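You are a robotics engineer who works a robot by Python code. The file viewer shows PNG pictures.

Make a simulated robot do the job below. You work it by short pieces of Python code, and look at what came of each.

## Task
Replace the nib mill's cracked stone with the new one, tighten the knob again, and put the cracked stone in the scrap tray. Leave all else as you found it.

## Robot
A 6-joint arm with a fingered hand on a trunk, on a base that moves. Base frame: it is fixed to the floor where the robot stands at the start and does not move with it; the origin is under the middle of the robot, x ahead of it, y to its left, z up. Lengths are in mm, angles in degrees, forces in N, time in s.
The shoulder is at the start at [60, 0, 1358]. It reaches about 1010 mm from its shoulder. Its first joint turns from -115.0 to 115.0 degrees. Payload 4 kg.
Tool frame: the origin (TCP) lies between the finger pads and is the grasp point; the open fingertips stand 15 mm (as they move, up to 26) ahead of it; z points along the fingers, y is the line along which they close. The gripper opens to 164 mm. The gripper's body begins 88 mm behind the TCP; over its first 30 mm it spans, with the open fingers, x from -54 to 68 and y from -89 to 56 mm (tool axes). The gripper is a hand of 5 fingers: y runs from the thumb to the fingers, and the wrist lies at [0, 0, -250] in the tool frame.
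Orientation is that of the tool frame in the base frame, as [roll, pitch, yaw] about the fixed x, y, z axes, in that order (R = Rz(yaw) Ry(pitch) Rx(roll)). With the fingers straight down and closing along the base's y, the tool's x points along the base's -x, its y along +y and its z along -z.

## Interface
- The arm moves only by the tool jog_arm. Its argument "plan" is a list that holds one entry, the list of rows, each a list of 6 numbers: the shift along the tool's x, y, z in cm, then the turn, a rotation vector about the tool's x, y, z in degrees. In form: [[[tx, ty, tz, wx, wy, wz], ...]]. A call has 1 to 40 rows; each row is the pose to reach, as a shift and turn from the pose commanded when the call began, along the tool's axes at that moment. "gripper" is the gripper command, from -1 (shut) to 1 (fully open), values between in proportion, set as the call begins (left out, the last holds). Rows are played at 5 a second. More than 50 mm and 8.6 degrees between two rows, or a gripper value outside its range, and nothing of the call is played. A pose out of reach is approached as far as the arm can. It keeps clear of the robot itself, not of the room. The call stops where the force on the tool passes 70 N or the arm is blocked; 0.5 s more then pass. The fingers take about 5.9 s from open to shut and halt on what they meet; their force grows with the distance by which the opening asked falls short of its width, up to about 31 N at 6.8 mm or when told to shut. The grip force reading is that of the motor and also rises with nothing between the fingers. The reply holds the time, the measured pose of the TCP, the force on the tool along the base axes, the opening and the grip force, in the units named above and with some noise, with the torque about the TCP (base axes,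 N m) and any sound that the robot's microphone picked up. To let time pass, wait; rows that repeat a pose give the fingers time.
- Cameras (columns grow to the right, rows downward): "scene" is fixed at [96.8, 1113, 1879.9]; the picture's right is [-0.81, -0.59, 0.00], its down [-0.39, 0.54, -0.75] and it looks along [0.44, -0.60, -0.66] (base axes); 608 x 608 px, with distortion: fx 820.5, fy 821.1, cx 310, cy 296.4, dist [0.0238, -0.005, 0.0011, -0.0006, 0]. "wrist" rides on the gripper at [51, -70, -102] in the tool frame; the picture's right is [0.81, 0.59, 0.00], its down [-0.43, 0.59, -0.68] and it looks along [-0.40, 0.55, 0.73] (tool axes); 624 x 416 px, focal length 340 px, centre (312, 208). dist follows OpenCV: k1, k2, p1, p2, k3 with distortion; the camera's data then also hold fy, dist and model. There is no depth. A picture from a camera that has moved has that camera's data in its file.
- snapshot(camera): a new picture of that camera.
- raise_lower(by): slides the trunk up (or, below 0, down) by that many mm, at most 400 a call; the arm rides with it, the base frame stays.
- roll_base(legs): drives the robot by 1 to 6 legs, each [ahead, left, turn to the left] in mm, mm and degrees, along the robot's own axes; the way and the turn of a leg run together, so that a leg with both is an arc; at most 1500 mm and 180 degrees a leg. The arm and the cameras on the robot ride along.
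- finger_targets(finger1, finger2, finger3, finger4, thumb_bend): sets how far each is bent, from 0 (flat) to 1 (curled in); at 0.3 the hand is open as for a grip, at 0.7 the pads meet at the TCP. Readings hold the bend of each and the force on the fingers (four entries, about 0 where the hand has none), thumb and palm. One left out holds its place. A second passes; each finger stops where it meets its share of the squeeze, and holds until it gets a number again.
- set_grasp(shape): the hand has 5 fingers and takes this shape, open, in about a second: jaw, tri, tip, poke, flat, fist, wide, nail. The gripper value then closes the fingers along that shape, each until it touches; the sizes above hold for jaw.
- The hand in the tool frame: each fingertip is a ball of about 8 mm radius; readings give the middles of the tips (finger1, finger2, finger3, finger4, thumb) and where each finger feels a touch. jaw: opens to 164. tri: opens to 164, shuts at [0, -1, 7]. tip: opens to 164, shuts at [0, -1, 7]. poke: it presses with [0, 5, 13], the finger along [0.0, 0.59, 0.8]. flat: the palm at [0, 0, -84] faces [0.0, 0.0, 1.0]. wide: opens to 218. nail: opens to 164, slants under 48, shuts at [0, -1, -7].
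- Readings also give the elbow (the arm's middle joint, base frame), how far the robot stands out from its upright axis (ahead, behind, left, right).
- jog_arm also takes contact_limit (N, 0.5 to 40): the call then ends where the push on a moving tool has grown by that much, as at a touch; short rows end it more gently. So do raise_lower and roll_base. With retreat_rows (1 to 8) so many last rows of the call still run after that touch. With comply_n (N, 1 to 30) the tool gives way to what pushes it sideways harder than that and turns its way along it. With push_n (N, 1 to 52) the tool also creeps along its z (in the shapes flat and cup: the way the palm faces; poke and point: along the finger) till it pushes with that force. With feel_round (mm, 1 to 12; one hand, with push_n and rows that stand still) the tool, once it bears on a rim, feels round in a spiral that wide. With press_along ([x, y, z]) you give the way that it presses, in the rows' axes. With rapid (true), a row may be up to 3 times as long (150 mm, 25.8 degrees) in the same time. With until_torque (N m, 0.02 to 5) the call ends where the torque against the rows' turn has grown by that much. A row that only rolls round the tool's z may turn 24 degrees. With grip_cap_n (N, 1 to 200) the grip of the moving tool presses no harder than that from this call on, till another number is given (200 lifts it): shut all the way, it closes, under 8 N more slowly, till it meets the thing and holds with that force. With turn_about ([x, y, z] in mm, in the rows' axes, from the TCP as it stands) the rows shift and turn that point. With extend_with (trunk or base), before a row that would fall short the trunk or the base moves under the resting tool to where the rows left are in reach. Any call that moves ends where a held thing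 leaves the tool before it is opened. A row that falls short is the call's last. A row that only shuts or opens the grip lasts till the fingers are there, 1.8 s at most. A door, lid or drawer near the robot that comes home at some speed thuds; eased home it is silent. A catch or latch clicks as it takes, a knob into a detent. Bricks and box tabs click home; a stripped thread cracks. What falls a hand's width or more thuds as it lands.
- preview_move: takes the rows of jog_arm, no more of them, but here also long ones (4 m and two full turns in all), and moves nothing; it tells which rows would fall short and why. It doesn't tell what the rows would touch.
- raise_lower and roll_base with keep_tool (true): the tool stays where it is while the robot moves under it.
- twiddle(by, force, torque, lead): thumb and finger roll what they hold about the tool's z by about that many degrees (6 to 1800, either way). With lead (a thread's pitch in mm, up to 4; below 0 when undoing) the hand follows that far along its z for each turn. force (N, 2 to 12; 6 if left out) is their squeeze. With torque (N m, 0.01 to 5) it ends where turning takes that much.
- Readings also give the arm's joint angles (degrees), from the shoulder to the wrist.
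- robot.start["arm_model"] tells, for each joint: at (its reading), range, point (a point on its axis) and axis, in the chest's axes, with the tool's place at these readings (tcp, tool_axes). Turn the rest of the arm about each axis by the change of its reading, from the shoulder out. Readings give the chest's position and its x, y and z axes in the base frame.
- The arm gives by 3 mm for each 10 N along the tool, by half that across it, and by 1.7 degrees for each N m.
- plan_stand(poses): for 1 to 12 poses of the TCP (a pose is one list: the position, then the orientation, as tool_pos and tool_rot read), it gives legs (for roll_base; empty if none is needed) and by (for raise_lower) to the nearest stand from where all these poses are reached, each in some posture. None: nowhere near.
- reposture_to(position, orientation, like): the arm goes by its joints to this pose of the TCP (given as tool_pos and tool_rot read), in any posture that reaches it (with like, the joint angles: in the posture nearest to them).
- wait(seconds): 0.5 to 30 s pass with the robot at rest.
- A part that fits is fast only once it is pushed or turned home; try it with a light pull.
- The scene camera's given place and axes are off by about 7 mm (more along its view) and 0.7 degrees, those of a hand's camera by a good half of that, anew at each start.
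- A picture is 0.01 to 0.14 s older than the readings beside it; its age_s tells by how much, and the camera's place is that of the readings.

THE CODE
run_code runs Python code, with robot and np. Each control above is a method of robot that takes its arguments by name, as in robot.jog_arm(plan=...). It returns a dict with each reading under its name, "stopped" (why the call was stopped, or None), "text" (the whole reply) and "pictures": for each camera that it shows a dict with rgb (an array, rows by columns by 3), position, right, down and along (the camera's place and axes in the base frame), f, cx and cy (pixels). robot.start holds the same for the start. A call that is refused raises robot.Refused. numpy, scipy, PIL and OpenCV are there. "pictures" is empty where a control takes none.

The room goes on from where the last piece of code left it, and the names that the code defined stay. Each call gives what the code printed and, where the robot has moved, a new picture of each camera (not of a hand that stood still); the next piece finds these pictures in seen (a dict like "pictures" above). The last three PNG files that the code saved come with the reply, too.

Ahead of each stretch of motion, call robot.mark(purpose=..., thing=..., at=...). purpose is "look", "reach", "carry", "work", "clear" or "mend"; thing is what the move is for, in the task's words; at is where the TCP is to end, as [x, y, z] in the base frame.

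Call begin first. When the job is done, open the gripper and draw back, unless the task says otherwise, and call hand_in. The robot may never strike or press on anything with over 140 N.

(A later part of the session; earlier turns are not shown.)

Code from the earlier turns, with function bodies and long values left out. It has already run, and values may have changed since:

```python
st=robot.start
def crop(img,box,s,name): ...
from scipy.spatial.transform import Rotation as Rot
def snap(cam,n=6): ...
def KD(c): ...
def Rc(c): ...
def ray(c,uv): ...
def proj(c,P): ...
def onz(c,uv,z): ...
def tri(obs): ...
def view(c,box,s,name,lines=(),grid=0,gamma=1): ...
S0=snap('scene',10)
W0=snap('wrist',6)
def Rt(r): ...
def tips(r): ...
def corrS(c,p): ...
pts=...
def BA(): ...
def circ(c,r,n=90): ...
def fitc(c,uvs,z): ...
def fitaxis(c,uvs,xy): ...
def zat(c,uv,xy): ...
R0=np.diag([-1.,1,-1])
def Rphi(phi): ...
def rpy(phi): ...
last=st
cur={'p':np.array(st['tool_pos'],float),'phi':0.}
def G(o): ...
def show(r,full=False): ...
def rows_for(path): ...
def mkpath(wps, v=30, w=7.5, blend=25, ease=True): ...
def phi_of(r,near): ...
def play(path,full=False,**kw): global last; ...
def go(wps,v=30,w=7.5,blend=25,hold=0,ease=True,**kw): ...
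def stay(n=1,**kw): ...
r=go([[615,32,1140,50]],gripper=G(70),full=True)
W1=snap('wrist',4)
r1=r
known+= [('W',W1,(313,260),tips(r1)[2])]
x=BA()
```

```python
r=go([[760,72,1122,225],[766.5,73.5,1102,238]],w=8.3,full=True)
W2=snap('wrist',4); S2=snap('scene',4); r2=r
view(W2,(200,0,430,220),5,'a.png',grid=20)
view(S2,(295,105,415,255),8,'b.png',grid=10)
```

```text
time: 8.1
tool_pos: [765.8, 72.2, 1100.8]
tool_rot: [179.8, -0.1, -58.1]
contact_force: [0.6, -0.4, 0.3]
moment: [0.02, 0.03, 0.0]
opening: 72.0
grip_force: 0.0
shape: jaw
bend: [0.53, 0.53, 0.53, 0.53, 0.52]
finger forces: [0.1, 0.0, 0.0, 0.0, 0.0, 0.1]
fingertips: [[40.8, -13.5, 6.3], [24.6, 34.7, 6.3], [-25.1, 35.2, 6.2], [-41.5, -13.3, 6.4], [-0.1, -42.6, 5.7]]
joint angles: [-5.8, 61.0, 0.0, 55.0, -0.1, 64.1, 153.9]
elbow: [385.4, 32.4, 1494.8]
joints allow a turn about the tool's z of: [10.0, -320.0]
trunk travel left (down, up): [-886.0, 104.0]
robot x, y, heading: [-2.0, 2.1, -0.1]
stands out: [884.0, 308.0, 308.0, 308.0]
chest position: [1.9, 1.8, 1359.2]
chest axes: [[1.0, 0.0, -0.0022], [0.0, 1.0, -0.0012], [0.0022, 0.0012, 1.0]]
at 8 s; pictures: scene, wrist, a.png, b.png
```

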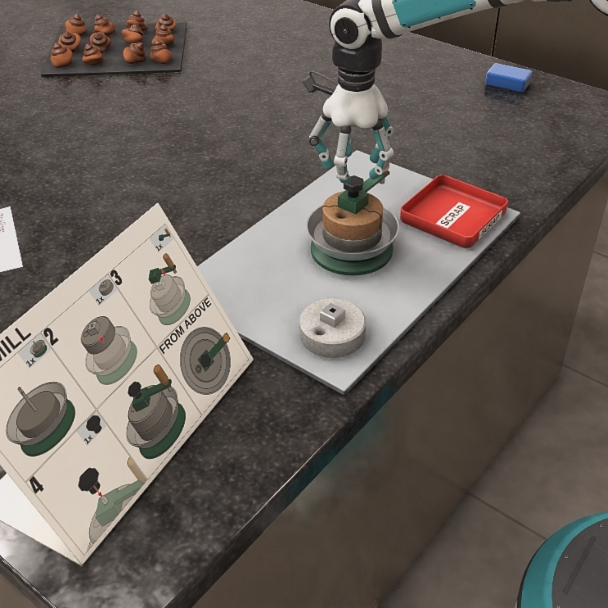

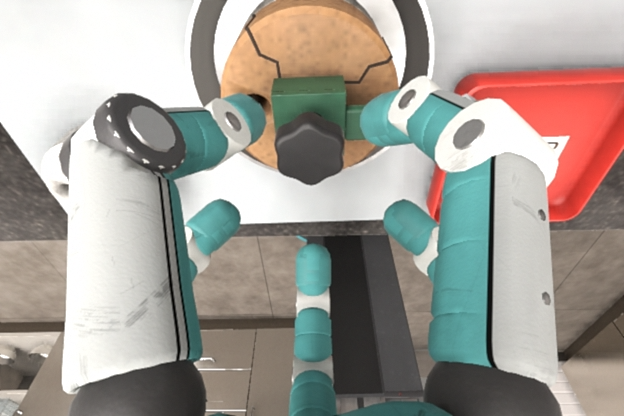

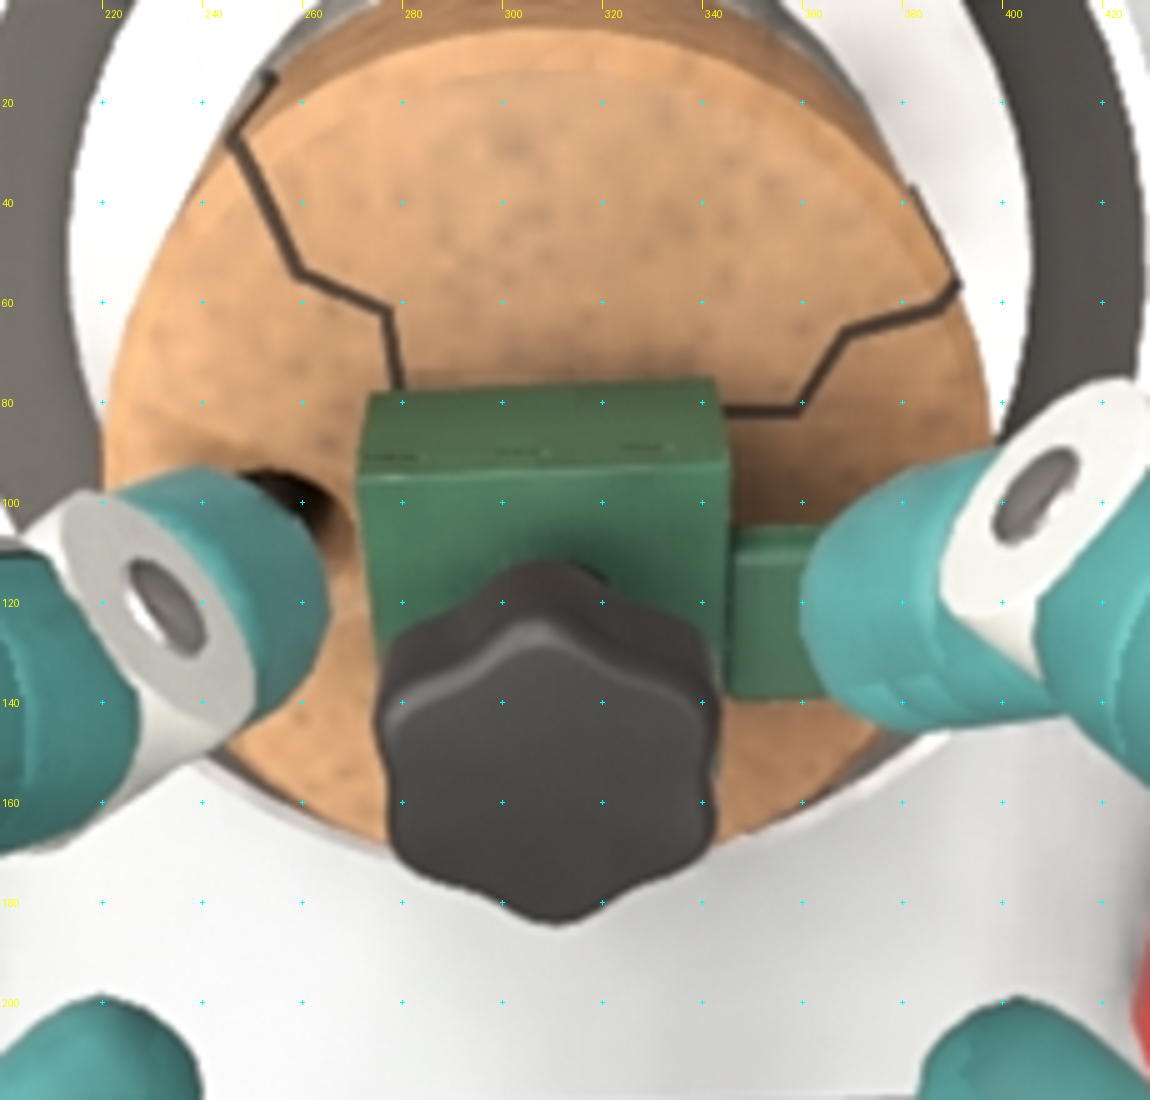

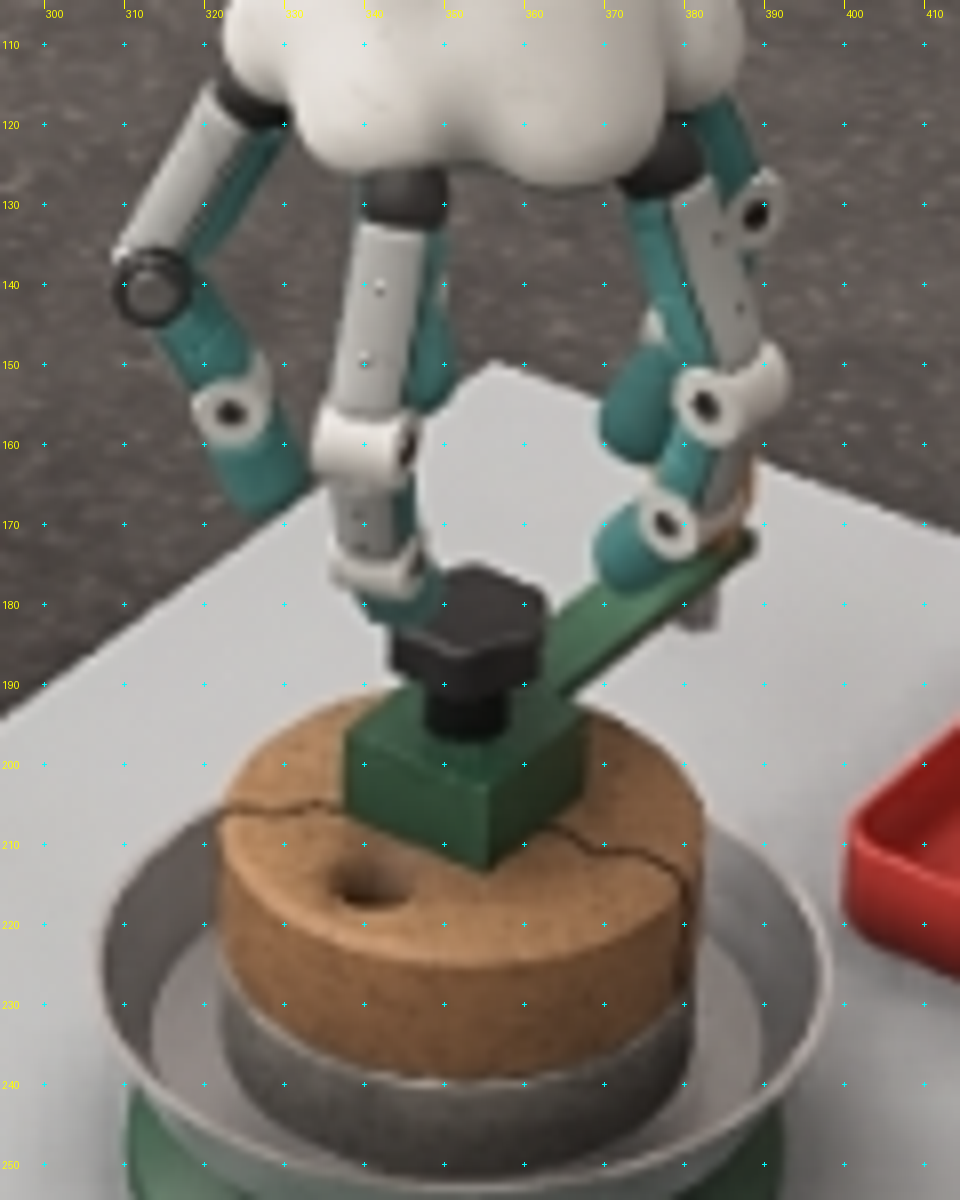

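```python
known=known[:4]
pts['ktop'].append(('W',W2,(309.4,158)))
pts['hubC']=[('S',S0,(337.7,196)),('W',W2,(271.5,95.3))]
pts['hubCb']=[('S',S0,(337.5,206.3)),('W',W2,(273.5,78.3))]
pts['lab2'].append(('W',W2,(570.5,136)))
T=tips(r2)
known+=[('S',S2,(327.6,164),T[4]),('S',S2,(373.8,173.3),T[2]),('S',S2,(374.7,157.3),T[1])]
x=BA(); pS,pW=x[:6],x[6:12]
print(proj(corrS(S2,pS),T))
for n in pts:
    i=list(pts).index(n)
    print(n,[ (proj(corrS(c,pS if t=='S' else pW),x[12+3*i:15+3*i])[0]-uv).round(1) for t,c,uv in pts[n]])
for c,r_ in ((W0,st),(W1,r1),(W2,r2)):
    print(Rt(r_).T@(c['position']-r_['tool_pos']), (Rc(c)@Rt(r_)).round(4).tolist())
print(robot.snapshot(camera='wrist').keys())
print([robot.snapshot(camera='wrist')['pictures']['wrist']['position'] for i in range(4)])
```

```text
11.803221018879599 [-0.13 -0.48 16.93 -0.11  0.16 -0.46 -0.22 -3.68 -6.9  -0.23 -0.04  0.  ]
matc [577.13 375.14 907.57]
lab [ 644.59 -173.26  915.95]
htop [ 763.43  -20.48 1085.82]
lab2 [ 671.4  -175.08  914.75]
ktop [ 764.82   73.02 1062.88]
hubA [ 746.57   91.96 1033.21]
hubB [ 746.34   52.7  1031.66]
hubAb [ 745.98   92.43 1011.24]
nhole [661.92 285.17 966.65]
nb1 [647.11 300.06 947.15]
nb2 [646.5  270.9  946.54]
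hubC [ 785.07   91.39 1032.25]
hubCb [ 785.23   91.95 1010.02]
[[346.75 152.1 ]
 [373.79 157.75]
 [373.71 173.26]
 [345.06 177.83]
 [329.18 163.81]]
matc [array([0., 0.]), array([-0.1,  0.1])]
lab [array([ 0.1, -0.2]), array([ 0. , -0.2]), array([0.4, 0.1])]
htop [array([-0.1, -0. ]), array([-0.6,  0.5]), array([ 0.5, -1. ])]
lab2 [array([ 0. , -0.1]), array([ 0.3, -0.2]), array([0.3, 0. ])]
ktop [array([0.2, 0. ]), array([-0.6,  0.2]), array([-0.5, -0.1])]
hubA [array([0.2, 0.4]), array([-0.2,  0.9])]
hubB [array([-0.1, -0.2]), array([ 0.1, -0.4])]
hubAb [array([-0., -0.]), array([ 0., -0.])]
nhole [array([-0.1, -0.1]), array([ 0. , -0.2])]
nb1 [array([-0.1, -0.1]), array([-0. , -0.4])]
nb2 [array([-0.2, -0.1]), array([-0. , -0.5])]
hubC [array([ 0., -0.]), array([-0., -0.])]
hubCb [array([-0.2,  0. ]), array([0.2, 0.2])]
[  50.18  -70.58 -101.09] [[0.8086, 0.5882, 0.0004], [-0.4322, 0.5946, -0.6779], [-0.399, 0.5481, 0.7351]]
[  50.78  -71.05 -102.65] [[0.8098, 0.5867, -0.0013], [-0.4318, 0.5945, -0.6783], [-0.3971, 0.5499, 0.7348]]
[  52.32  -70.73 -102.26] [[0.8092, 0.5877, -0.0], [-0.4327, 0.5955, -0.677], [-0.3978, 0.5477, 0.736]]
dict_keys(['stopped', 'text', 'taken', 'pictures'])
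[array([ 853.7,   65.5, 1202.9]), array([ 853.7,   65.5, 1202.9]), array([ 853.7,   65.5, 1202.9]), array([ 853.7,   65.5, 1202.9])]
at 8 s; pictures: none, as the robot has not moved
```

```python
r=go([[765.7,74,1063,238]],v=16,gripper=G(50))
W3=snap('wrist',3); r3=r
r=stay(3,gripper=-1,full=True)
W4=snap('wrist',4); S4=snap('scene',4); r4=r
view(W3,(200,90,430,310),4,'a.png',grid=20)
view(W4,(200,90,430,310),4,'b.png',grid=20)
view(S4,(295,125,415,255),7,'c.png',grid=10)
```

```text
{'stopped': None, 'time': 9.3, 'tool_pos': [765.5, 73.5, 1062.7], 'tool_rot': [179.8, 0.0, -58.0], 'contact_force': [-1.0, 1.2, 0.2], 'moment': [-0.03, 0.0, -0.01], 'opening': 47.2, 'grip_force': 0.0, 'bend': [0.63, 0.63, 0.63, 0.63, 0.59], 'finger forces': [0.6, 0.7, 1.2, 1.2, 0.1, 0.0], 'fingertips': [[22.5, -8.2, 2.3], [13.7, 20.0, 3.2], [-14.6, 20.2, 2.4], [-24.3, -7.7, 3.4], [-0.1, -25.6, 4.3]], 'joint angles': [-5.9, 64.2, 0.0, 54.8, -0.1, 61.0, 153.9]}
time: 11.0
tool_pos: [765.9, 72.6, 1062.1]
tool_rot: [179.9, -0.1, -58.1]
contact_force: [4.1, 2.0, -0.4]
mean force: [1.86, 0.92, -0.01]
moment: [-0.01, -0.03, -0.03]
opening: 38.3
grip_force: 31.1
shape: jaw
bend: [0.65, 0.65, 0.65, 0.65, 0.62]
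finger forces: [22.8, 21.7, 23.1, 21.7, 26.7, 0.0]
fingertips: [[21.4, -6.1, 2.3], [13.6, 17.7, 3.4], [-12.9, 17.8, 2.5], [-21.8, -7.4, 2.3], [-0.5, -21.0, 5.1]]
touch: [[16.1, -4.9, 2.6], [10.8, 14.2, 2.7], [-9.9, 14.5, 2.6], [-16.0, -5.1, 3.1], [0.8, -16.4, 6.2]]
joint angles: [-5.9, 64.1, 0.0, 55.1, 0.0, 60.6, 154.0]
elbow: [395.3, 35.0, 1477.3]
joints allow a turn about the tool's z of: [10.0, -320.0]
trunk travel left (down, up): [-886.0, 104.0]
robot x, y, heading: [-2.0, 2.1, -0.1]
stands out: [883.0, 308.0, 308.0, 308.0]
chest position: [4.8, 1.7, 1358.4]
chest axes: [[1.0, 0.0, -0.0032], [0.0, 1.0, -0.0014], [0.0032, 0.0014, 1.0]]
at 11 s; pictures: scene, wrist, a.png, b.png, c.png
```

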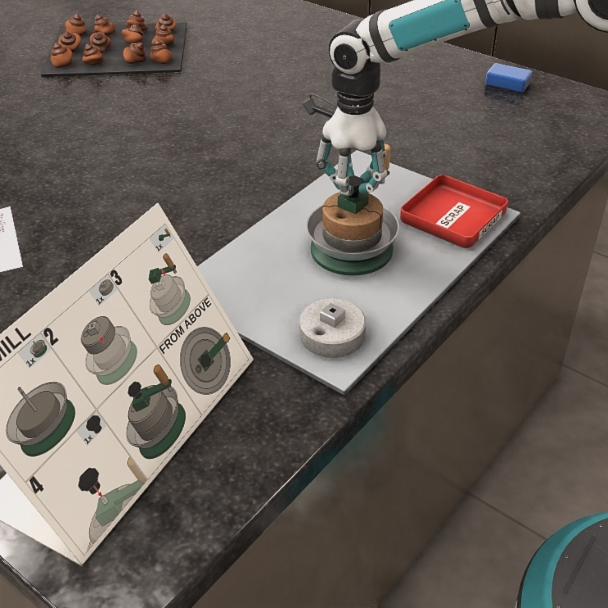

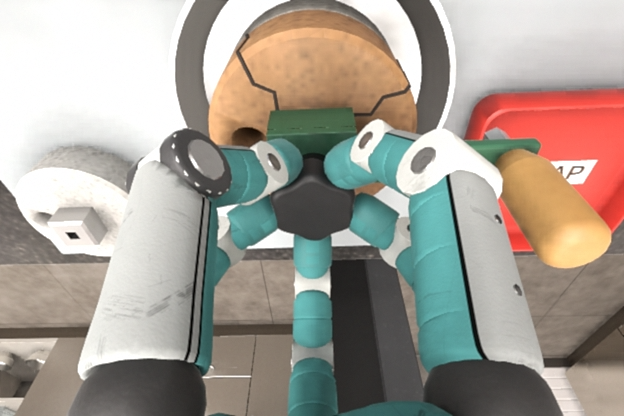

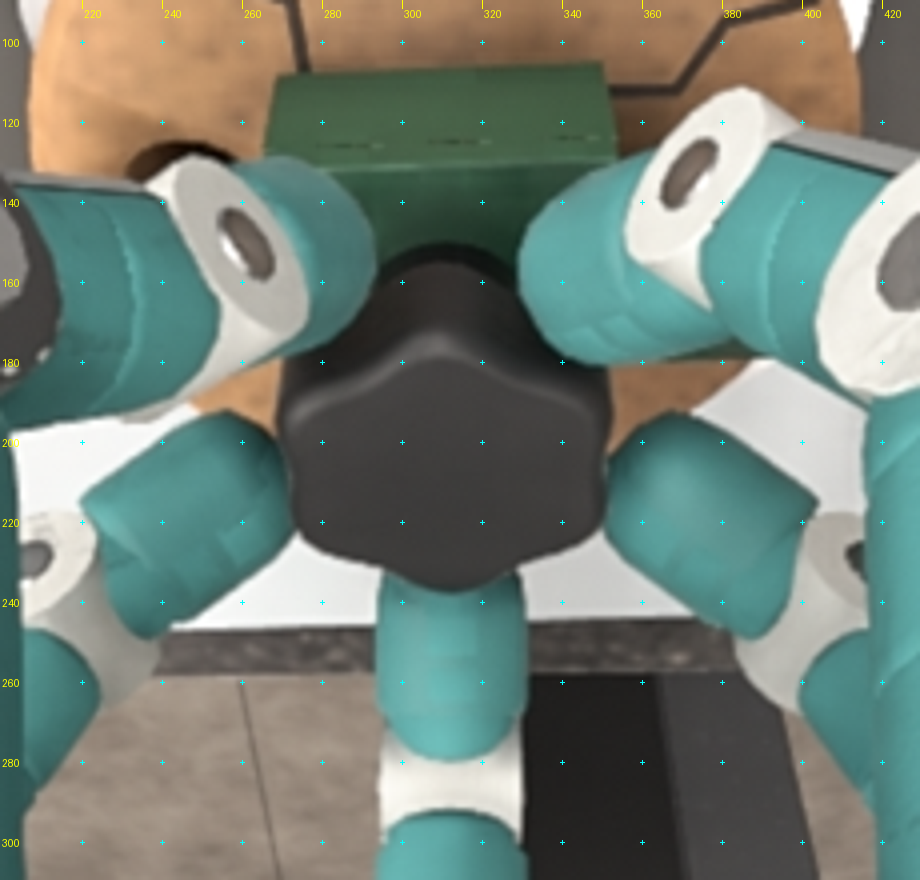

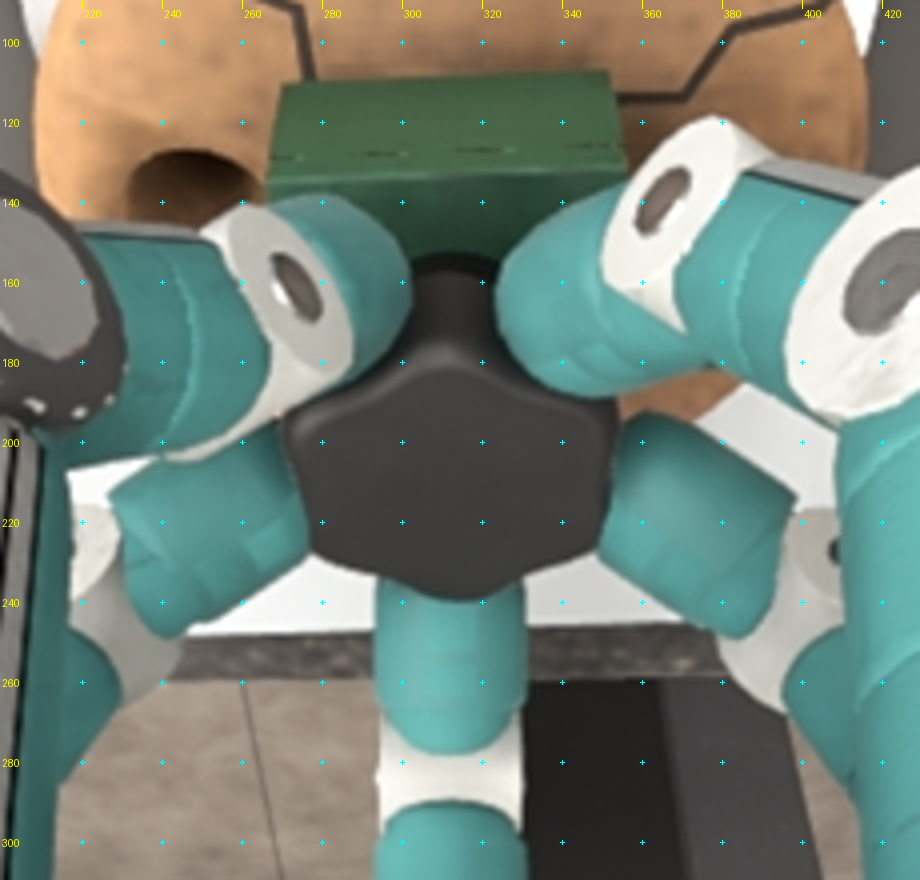

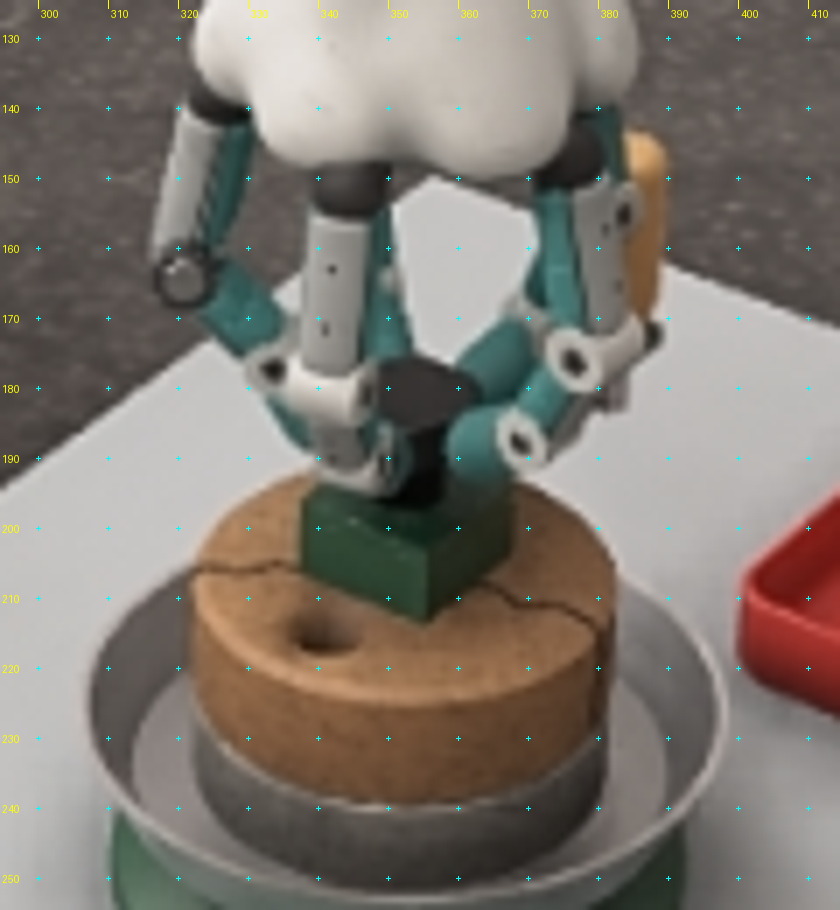

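```python
robot.mark(purpose='work',thing='knob',at=[765.7,73.5,1066])
def turn(dphi,dz=0,w=20,ease=True,hold=0,dxy=(0,0),**kw):
    return go([[cur['p'][0]+dxy[0],cur['p'][1]+dxy[1],cur['p'][2]+dz,cur['phi']+dphi]],w=w,ease=ease,hold=hold,**kw)
r=turn(-8,w=4,ease=False,until_torque=1.5)
if not r['stopped']:
    r=turn(-82,dz=0.4,w=8,until_torque=1.5,full=True)
W5=snap('wrist',4); r5=r
```

```text
{'stopped': None, 'time': 11.8, 'tool_pos': [765.7, 72.7, 1062.2], 'tool_rot': [180.0, -0.1, -50.2], 'contact_force': [5.0, 2.5, -0.7], 'moment': [0.01, -0.04, -0.04], 'opening': 38.3, 'grip_force': 31.0, 'bend': [0.65, 0.65, 0.65, 0.65, 0.62], 'finger forces': [23.0, 21.5, 22.9, 21.6, 27.1, 0.1], 'fingertips': [[21.0, -6.5, 2.7], [13.6, 17.7, 3.4], [-12.9, 17.8, 2.5], [-21.8, -7.4, 2.3], [-0.5, -21.0, 5.1]], 'joint angles': [-5.9, 63.9, 0.0, 55.5, -0.1, 60.4, 146.0]}
time: 14.5
tool_pos: [766.5, 73.5, 1061.9]
tool_rot: [-179.8, 0.2, 32.0]
contact_force: [-0.5, 2.9, 0.8]
moment: [0.01, -0.01, -0.03]
opening: 38.1
grip_force: 31.2
shape: jaw
bend: [0.65, 0.65, 0.65, 0.65, 0.62]
finger forces: [24.0, 21.7, 22.9, 22.1, 27.0, 0.0]
fingertips: [[21.0, -6.5, 2.7], [13.6, 17.7, 3.4], [-12.9, 17.8, 2.5], [-21.8, -7.4, 2.3], [-0.5, -21.0, 5.1]]
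touch: [[15.5, -6.5, 3.0], [11.0, 14.4, 1.9], [-9.6, 14.3, 3.5], [-16.3, -5.3, 3.1], [-1.1, -16.8, 6.3]]
joint angles: [-5.8, 64.2, 0.0, 54.9, 0.2, 61.0, 63.7]
elbow: [391.5, 36.0, 1479.9]
joints allow a turn about the tool's z of: [100.0, -230.0]
trunk travel left (down, up): [-886.0, 104.0]
robot x, y, heading: [-2.0, 2.1, -0.1]
stands out: [833.0, 308.0, 308.0, 308.0]
chest position: [3.5, 2.3, 1357.4]
chest axes: [[1.0, -0.0001, -0.0027], [0.0001, 1.0, -0.0015], [0.0027, 0.0015, 1.0]]
at 14 s; pictures: scene, wrist
```

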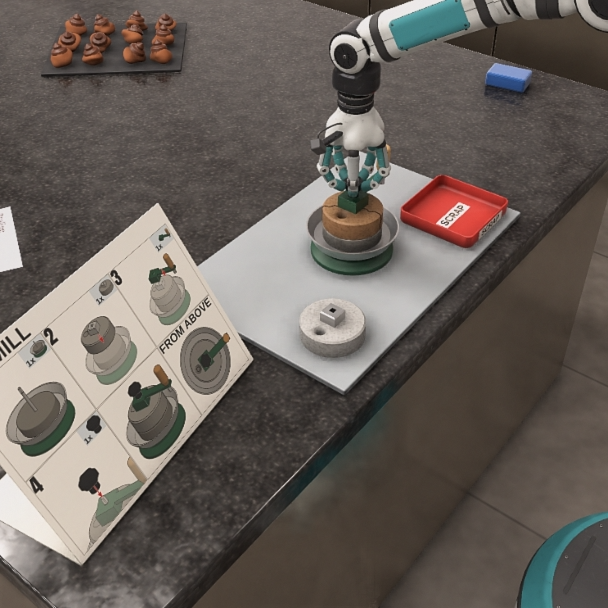

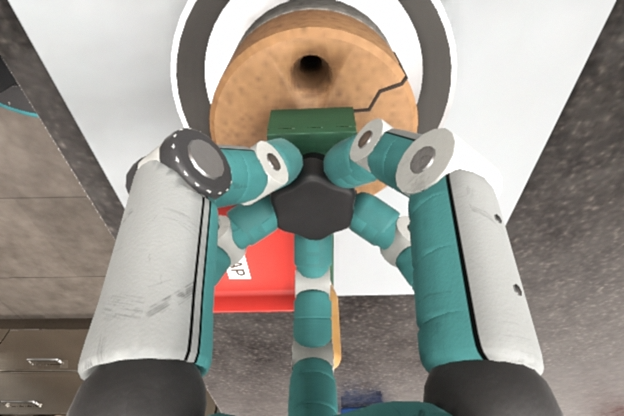

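```python
r=turn(-226,dz=1.6,w=8.4,hold=2,until_torque=1.0,full=True)
W6=snap('wrist',4); r6=r; S6=snap('scene',4)
view(W6,(200,90,430,310),4,'a.png',grid=20)
```

```text
time: 20.5
tool_pos: [765.9, 71.7, 1062.6]
tool_rot: [179.9, -0.1, -101.6]
contact_force: [5.3, -0.2, -5.6]
mean force: [4.81, 0.16, -5.17]
moment: [0.01, -0.01, -0.06]
opening: 38.0
grip_force: 30.6
shape: jaw
bend: [0.65, 0.65, 0.65, 0.65, 0.62]
finger forces: [22.7, 20.8, 21.7, 23.4, 29.5, 0.0]
fingertips: [[20.3, -6.8, 2.9], [13.6, 17.7, 3.4], [-14.6, 18.2, 2.9], [-21.8, -7.4, 2.3], [0.1, -22.5, 5.0]]
touch: [[16.0, -5.3, 3.8], [11.4, 13.3, 3.7], [-10.2, 13.4, 3.2], [-15.5, -6.8, 3.2], [0.4, -17.3, 6.5]]
joint angles: [-5.9, 63.7, 0.0, 55.6, -0.1, 60.7, -162.4]
elbow: [389.6, 33.9, 1480.8]
joints allow a turn about the tool's z of: [330.0, -10.0]
trunk travel left (down, up): [-886.0, 104.0]
robot x, y, heading: [-2.0, 2.1, -0.1]
stands out: [850.0, 308.0, 308.0, 308.0]
chest position: [5.2, 2.1, 1358.5]
chest axes: [[1.0, -0.0001, -0.0039], [0.0001, 1.0, -0.0012], [0.0039, 0.0012, 1.0]]
at 21 s; pictures: scene, wrist, a.png
```

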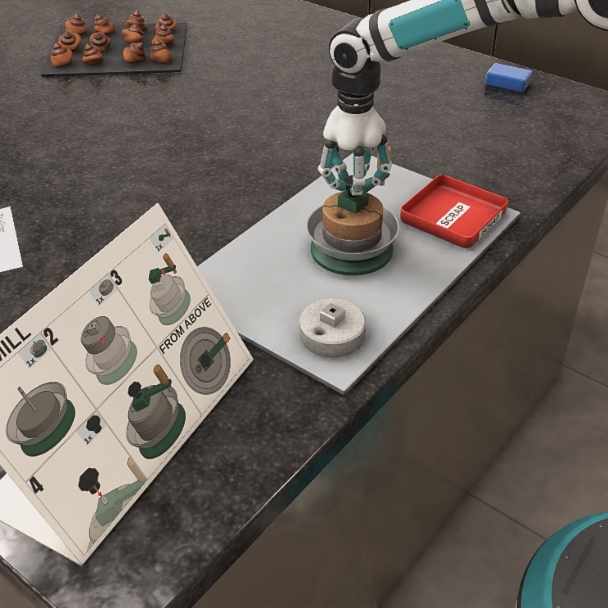

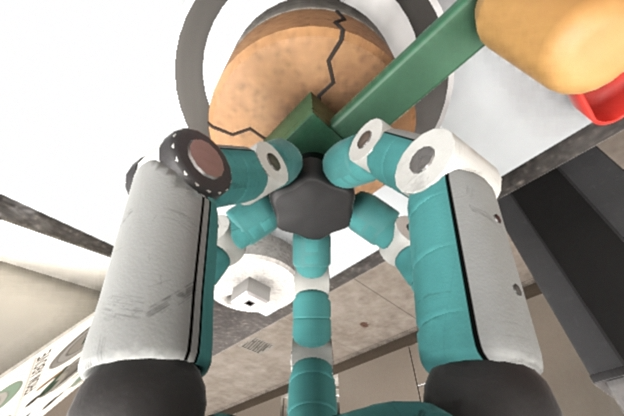

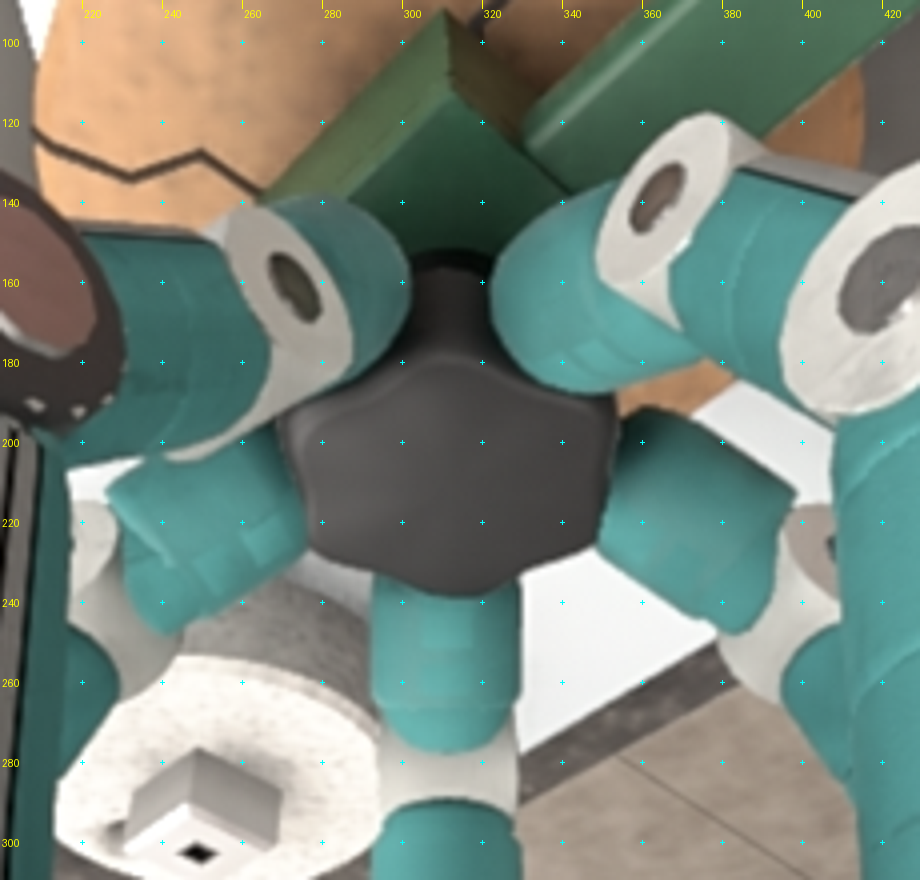

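```python
undone=316
def regrip(phi,dz=0,dxy=(0,0),o=58):
    q=[cur['p'][0]+dxy[0],cur['p'][1]+dxy[1],cur['p'][2]+dz]
    p=mkpath([[*q,phi]],w=23)
    p=np.r_[[[*cur['p'],cur['phi']]],p]
    try: play(p,gripper=G(o))
    except robot.Refused as e:
        print('refused',e); p[:,:3]=q; p=np.r_[[[*cur['p'],cur['phi']]],p]; play(p,gripper=G(o))
def stroke(dphi,dz,w=20,**kw):
    q=[*cur['p'][:2],cur['p'][2]+dz,cur['phi']+dphi]
    p=mkpath([q],w=w)
    p=np.r_[[[*cur['p'],cur['phi']]],p,[q]]
    try: return play(p,gripper=-1,**kw)
    except robot.Refused as e:
        print('refused',e); p[:-1,:3]=cur['p']; p=np.r_[p,[q]]; return play(p,gripper=-1,**kw)
regrip(222,dz=-2,dxy=(0.6,0))
W7=snap('wrist',3); r7=last
r=stroke(-300,2.0,until_torque=1.0,full=True); undone+=300
W8=snap('wrist',3); r8=r
```

```text
{'stopped': None, 'time': 25.9, 'tool_pos': [765.4, 71.5, 1062.4], 'tool_rot': [179.8, 0.1, -42.0], 'contact_force': [0.1, 0.7, 0.3], 'moment': [0.01, -0.03, 0.03], 'opening': 58.0, 'grip_force': 0.1, 'bend': [0.56, 0.56, 0.56, 0.56, 0.56], 'finger forces': [0.0, 0.1, 0.1, 0.0, 0.0, 0.0], 'fingertips': [[34.9, -11.7, 6.2], [23.4, 30.3, 7.2], [-21.7, 30.0, 6.0], [-34.7, -10.0, 7.0], [0.8, -37.2, 7.8]], 'joint angles': [-5.8, 64.1, 0.0, 55.0, 0.1, 60.9, 137.8]}
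time: 31.1
tool_pos: [765.5, 71.8, 1063.0]
tool_rot: [179.5, -0.1, -101.6]
contact_force: [-2.1, 1.7, -3.2]
moment: [0.08, 0.02, -0.02]
opening: 31.2
grip_force: 30.7
shape: jaw
bend: [0.64, 0.63, 0.64, 0.63, 0.62]
finger forces: [24.2, 29.0, 29.8, 29.2, 27.9, 0.0]
fingertips: [[21.3, -6.4, 4.5], [13.0, 17.8, 6.2], [-13.5, 16.9, 5.9], [-20.8, -7.1, 5.4], [0.3, -21.5, 5.7]]
touch: [[17.0, -5.0, 6.2], [9.7, 14.3, 6.1], [-10.9, 14.2, 6.2], [-17.4, -6.4, 7.2], [-0.1, -18.2, 5.5]]
joint angles: [-5.8, 64.3, 0.0, 54.4, 0.2, 61.6, -162.6]
elbow: [394.9, 33.6, 1475.2]
joints allow a turn about the tool's z of: [330.0, -10.0]
trunk travel left (down, up): [-886.0, 104.0]
robot x, y, heading: [-2.0, 2.1, -0.1]
stands out: [851.0, 308.0, 308.0, 308.0]
chest position: [4.0, 1.6, 1358.1]
chest axes: [[1.0, -0.0001, -0.0028], [0.0001, 1.0, -0.0015], [0.0028, 0.0015, 1.0]]
at 31 s; pictures: scene, wrist
```

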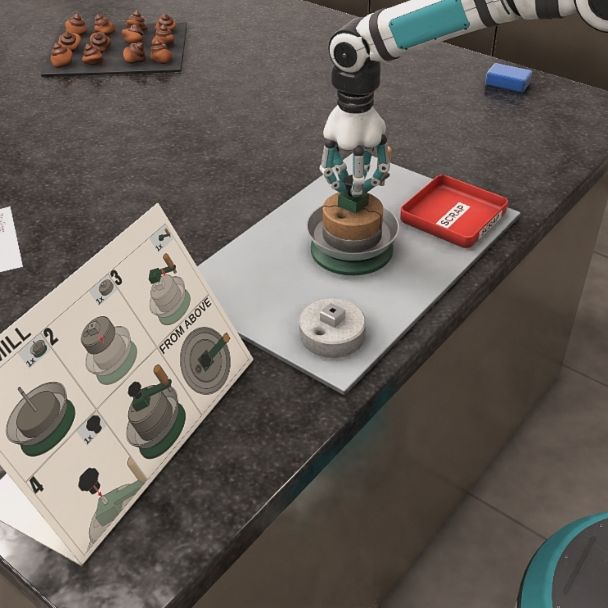

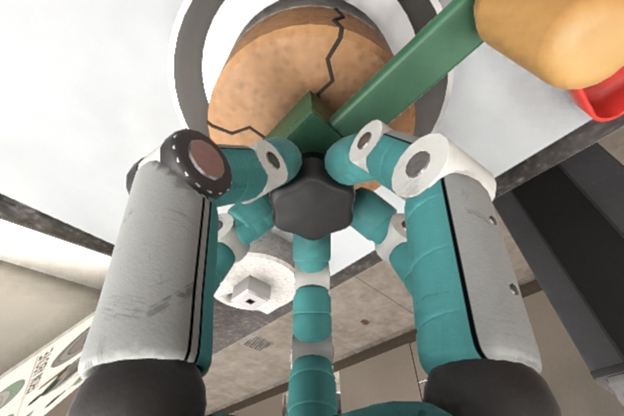

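```python
regrip(222,dz=-0.8,dxy=(-0.2,0.2))
W9=snap('wrist',3); r9=last
r=stroke(-300,2.3,until_torque=1.0,full=True); undone+=300
W10=snap('wrist',3); r10=r
view(W7,(200,90,430,310),4,'a.png',grid=20)
view(W9,(200,90,430,310),4,'b.png',grid=20)
print(cur)
```

```text
{'stopped': None, 'time': 36.2, 'tool_pos': [766.1, 73.2, 1064.4], 'tool_rot': [-179.9, 0.1, -42.0], 'contact_force': [0.0, -0.6, 0.3], 'moment': [0.04, -0.01, 0.02], 'opening': 58.2, 'grip_force': 0.0, 'bend': [0.56, 0.56, 0.56, 0.56, 0.56], 'finger forces': [0.0, 0.1, 0.1, 0.1, 0.1, 0.0], 'fingertips': [[34.3, -12.3, 7.9], [21.9, 29.7, 6.9], [-22.1, 30.3, 7.5], [-35.7, -10.9, 7.4], [0.2, -37.2, 7.7]], 'joint angles': [-5.8, 63.9, 0.0, 55.1, 0.2, 60.9, 137.8]}
time: 41.2
tool_pos: [766.2, 73.2, 1064.7]
tool_rot: [179.6, -0.1, -101.6]
contact_force: [-2.1, 3.1, -0.9]
moment: [0.04, -0.03, -0.01]
opening: 31.0
grip_force: 30.6
shape: jaw
bend: [0.64, 0.64, 0.63, 0.63, 0.62]
finger forces: [25.8, 27.7, 28.7, 28.3, 28.5, 0.0]
fingertips: [[20.0, -6.2, 6.2], [13.9, 18.1, 4.8], [-12.5, 18.0, 6.1], [-21.6, -5.4, 5.6], [0.1, -21.7, 6.0]]
touch: [[16.9, -4.9, 5.6], [10.2, 14.2, 5.7], [-9.5, 14.9, 6.0], [-17.3, -4.6, 5.8], [0.8, -16.9, 6.9]]
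joint angles: [-5.7, 64.1, 0.0, 54.5, 0.2, 61.6, -162.7]
elbow: [392.1, 31.6, 1476.4]
joints allow a turn about the tool's z of: [330.0, -10.0]
trunk travel left (down, up): [-886.0, 104.0]
robot x, y, heading: [-2.0, 2.1, -0.1]
stands out: [851.0, 308.0, 308.0, 308.0]
chest position: [2.1, 2.8, 1358.3]
chest axes: [[1.0, 0.0001, -0.0026], [-0.0001, 1.0, -0.0015], [0.0026, 0.0015, 1.0]]
{'p': array([ 766.1,   74.2, 1066.5]), 'phi': -78.0}
at 41 s; pictures: scene, wrist, a.png, b.png
```

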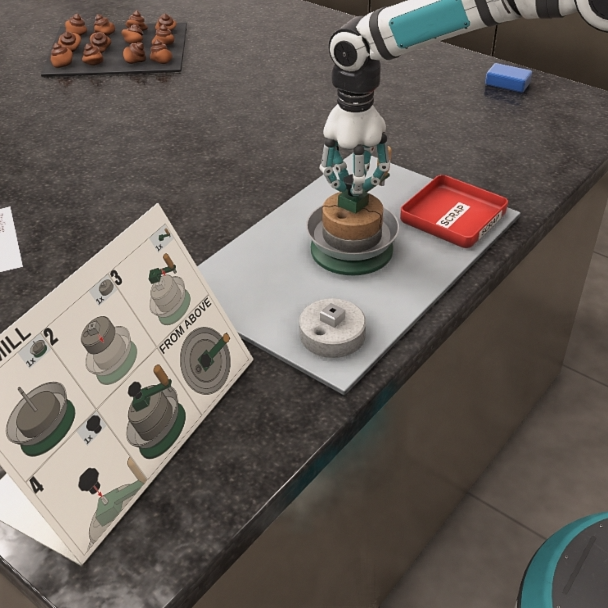

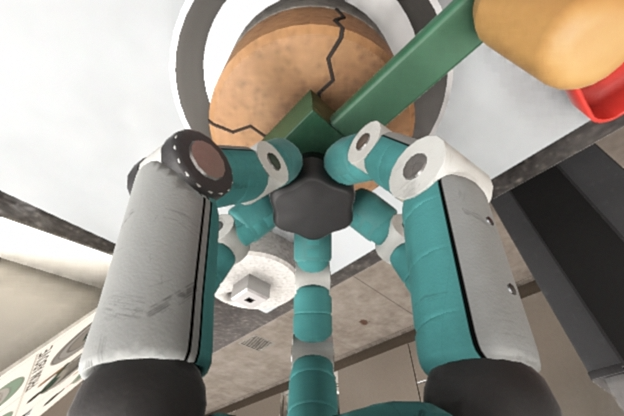

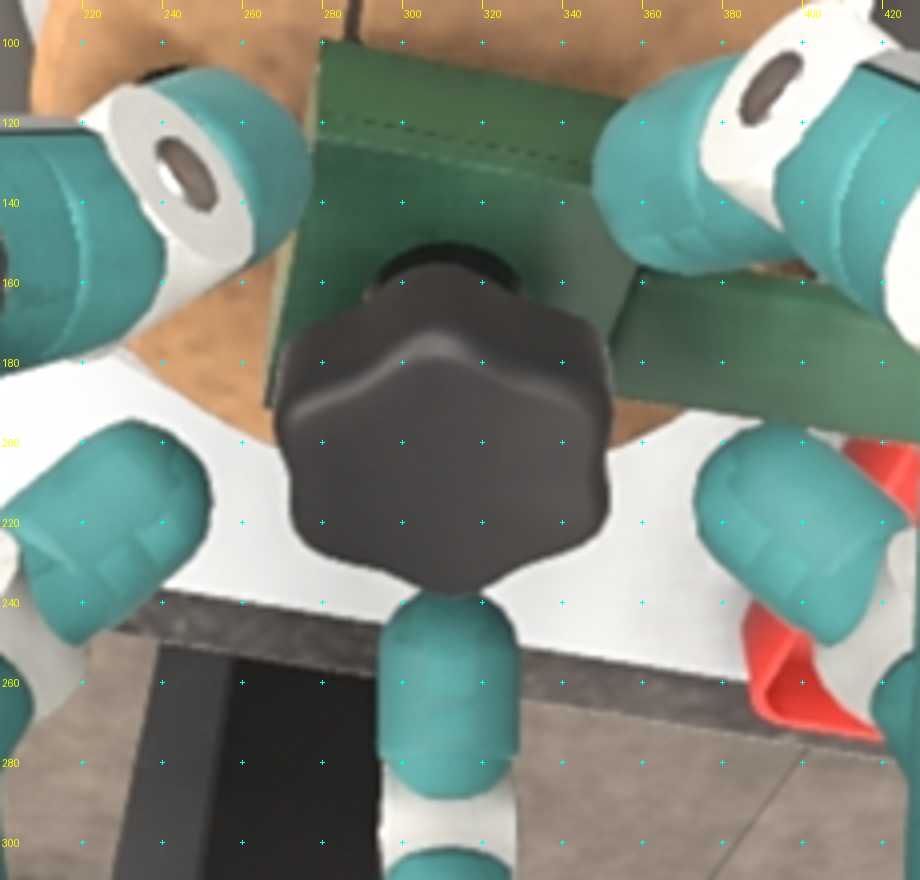

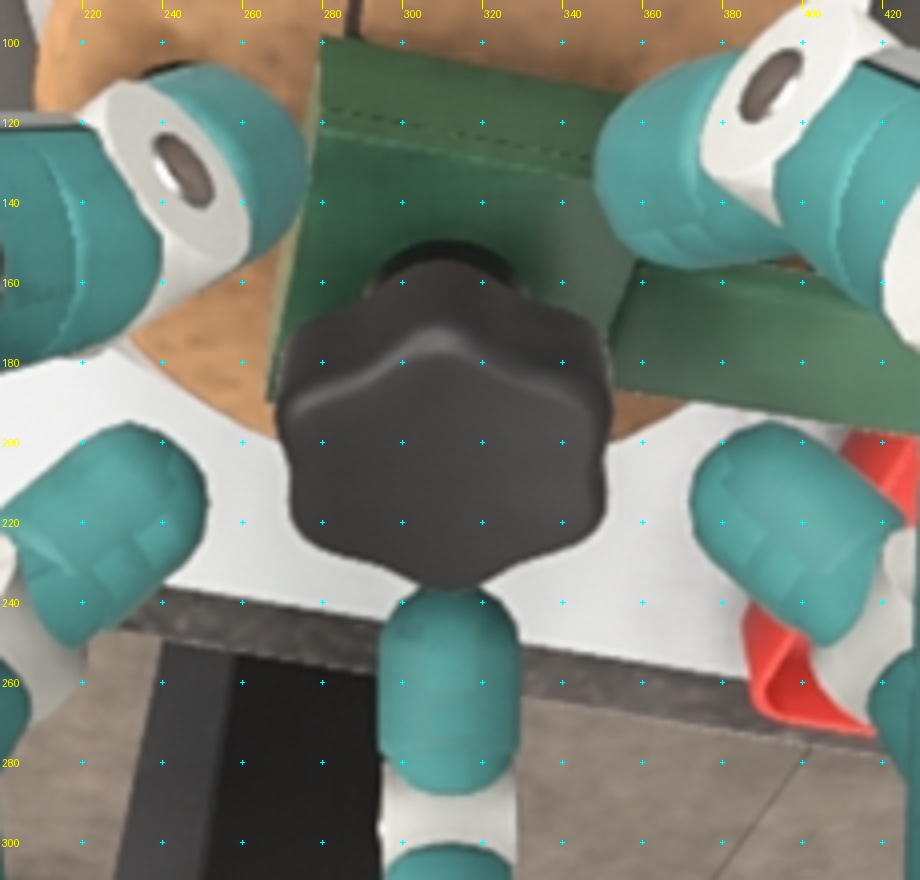

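```python
robot.mark(purpose='carry',thing='knob',at=[615,170,938])
save=dict(p=cur['p'].copy(),phi=cur['phi'])
p=[[766.0,74.4,1066.5+d,-78] for d in (1,2,3.5,6,10,15,20,25,30)]
r=play(p,contact_limit=6,full=True)
W11=snap('wrist',3); S11=snap('scene',6); r11=r
view(W11,(200,60,430,280),4,'a.png',grid=20)
view(S11,(295,125,415,255),7,'c.png',grid=10)
```

```text
time: 42.5
tool_pos: [766.1, 73.4, 1064.7]
tool_rot: [179.7, 0.1, -102.0]
contact_force: [0.2, 0.6, 0.3]
moment: [0.0, -0.02, -0.03]
opening: 31.0
grip_force: 30.8
shape: jaw
bend: [0.64, 0.64, 0.63, 0.64, 0.62]
finger forces: [27.2, 27.5, 27.4, 27.7, 29.8, 0.0]
fingertips: [[21.1, -7.9, 6.0], [13.9, 18.1, 4.8], [-12.5, 18.0, 6.1], [-21.6, -5.4, 5.6], [0.1, -21.7, 6.0]]
touch: [[15.7, -5.5, 6.4], [10.3, 13.9, 4.9], [-10.5, 15.3, 6.4], [-17.1, -5.2, 5.5], [0.3, -17.2, 5.6]]
joint angles: [-5.8, 64.0, 0.0, 54.8, 0.1, 61.3, -162.2]
elbow: [390.2, 31.9, 1478.1]
joints allow a turn about the tool's z of: [330.0, -10.0]
trunk travel left (down, up): [-886.0, 104.0]
robot x, y, heading: [-2.0, 2.1, -0.1]
stands out: [850.0, 308.0, 308.0, 308.0]
chest position: [2.2, 2.4, 1358.4]
chest axes: [[1.0, -0.0001, -0.0026], [0.0001, 1.0, -0.0013], [0.0026, 0.0013, 1.0]]
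stopped in row 4: the force on the tool changed by as much as was asked; the commanded pose now lies on the row's line, as far along as the tool got
at 42 s; pictures: scene, wrist, a.png, c.png
```

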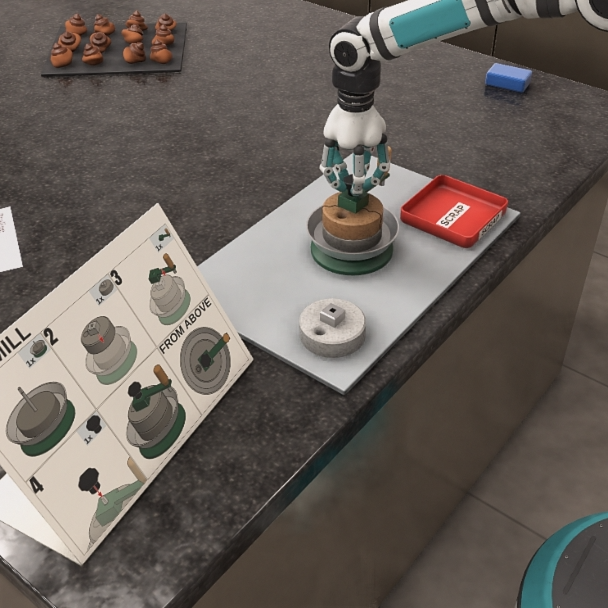

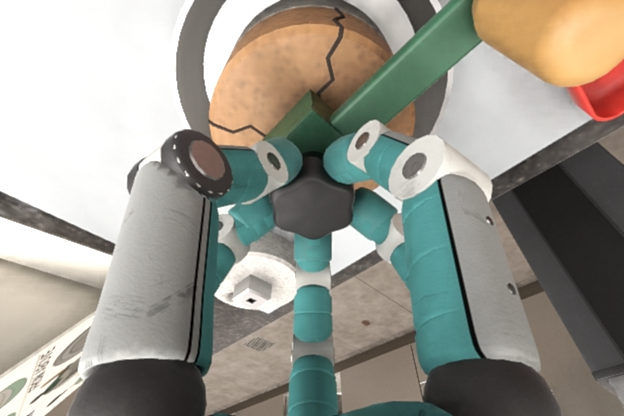

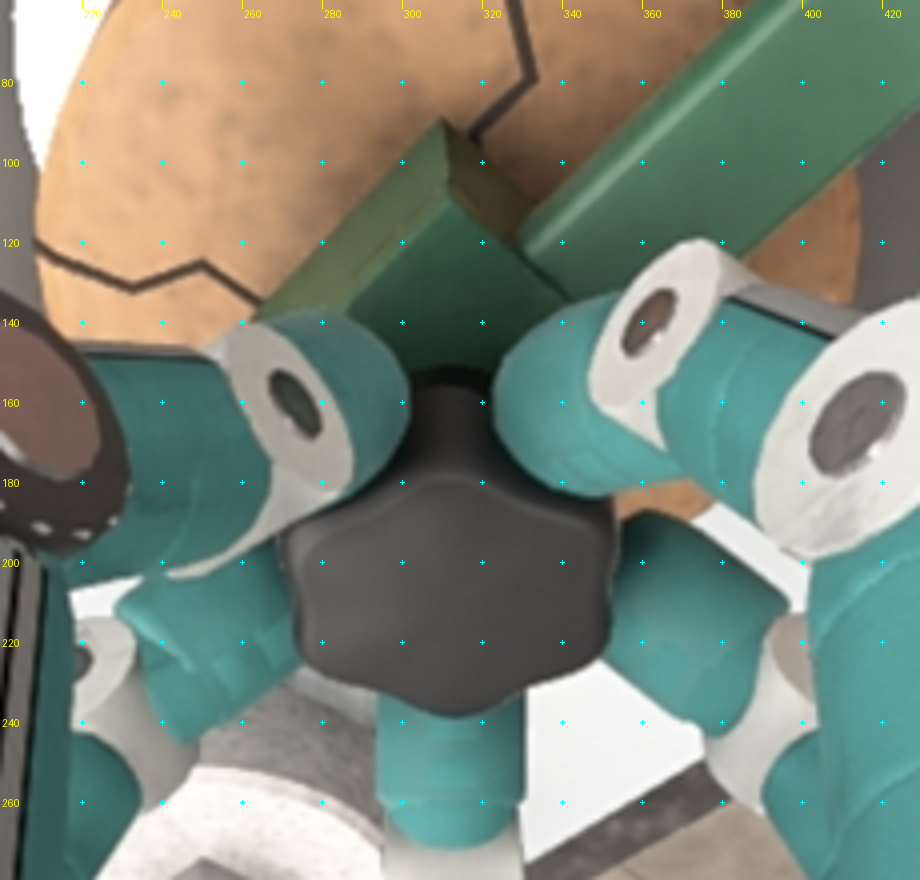

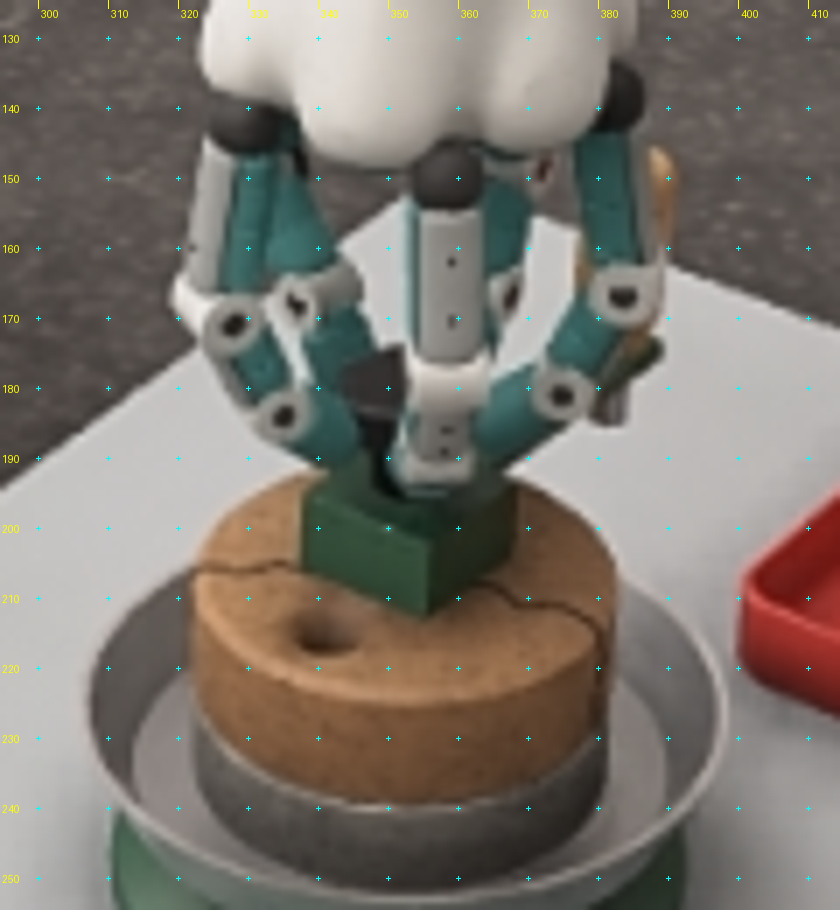

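```python
robot.mark(purpose='work',thing='knob',at=[766,73,1069])
cur['phi']=-78.
regrip(222,dz=0)
r=stroke(-300,3.0,until_torque=1.0,full=True); undone+=300
print(cur,undone)
W12=snap('wrist',3); r12=r
```

```text
{'stopped': None, 'time': 47.2, 'tool_pos': [765.4, 74.8, 1066.5], 'tool_rot': [179.8, 0.1, -42.1], 'contact_force': [0.5, -0.1, -0.4], 'moment': [-0.01, -0.02, -0.02], 'opening': 58.9, 'grip_force': 0.0, 'bend': [0.56, 0.56, 0.56, 0.56, 0.56], 'finger forces': [0.1, 0.0, 0.0, 0.0, 0.0, 0.0], 'fingertips': [[34.1, -11.6, 5.5], [22.1, 30.4, 5.3], [-22.6, 29.8, 5.7], [-35.1, -10.4, 5.8], [0.6, -36.8, 6.9]], 'joint angles': [-5.9, 63.8, 0.0, 55.2, -0.1, 61.0, 138.1]}
time: 52.6
tool_pos: [765.9, 74.4, 1065.6]
tool_rot: [179.9, 0.4, -101.9]
contact_force: [-1.0, 2.9, -3.5]
moment: [0.04, 0.03, -0.04]
opening: 32.5
grip_force: 30.8
shape: jaw
bend: [0.64, 0.63, 0.64, 0.64, 0.62]
finger forces: [26.8, 26.7, 27.8, 28.2, 25.3, 0.1]
fingertips: [[21.1, -5.9, 4.4], [13.3, 19.6, 5.5], [-13.2, 18.1, 5.2], [-21.4, -6.7, 6.2], [0.1, -22.4, 5.2]]
touch: [[16.7, -4.5, 5.9], [10.8, 14.6, 6.3], [-9.9, 15.2, 6.3], [-16.3, -3.6, 5.5], [0.0, -16.7, 5.9]]
joint angles: [-5.7, 63.8, 0.0, 55.0, 0.5, 61.2, -162.6]
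elbow: [392.3, 32.9, 1477.7]
joints allow a turn about the tool's z of: [330.0, -10.0]
trunk travel left (down, up): [-886.0, 104.0]
robot x, y, heading: [-2.0, 2.1, -0.1]
stands out: [850.0, 308.0, 308.0, 308.0]
chest position: [3.0, 1.9, 1356.6]
chest axes: [[1.0, 0.0001, -0.0028], [-0.0001, 1.0, -0.0014], [0.0028, 0.0014, 1.0]]
{'p': array([ 766.1,   73.4, 1067.7]), 'phi': -78.0} 1216
at 53 s; pictures: scene, wrist
```

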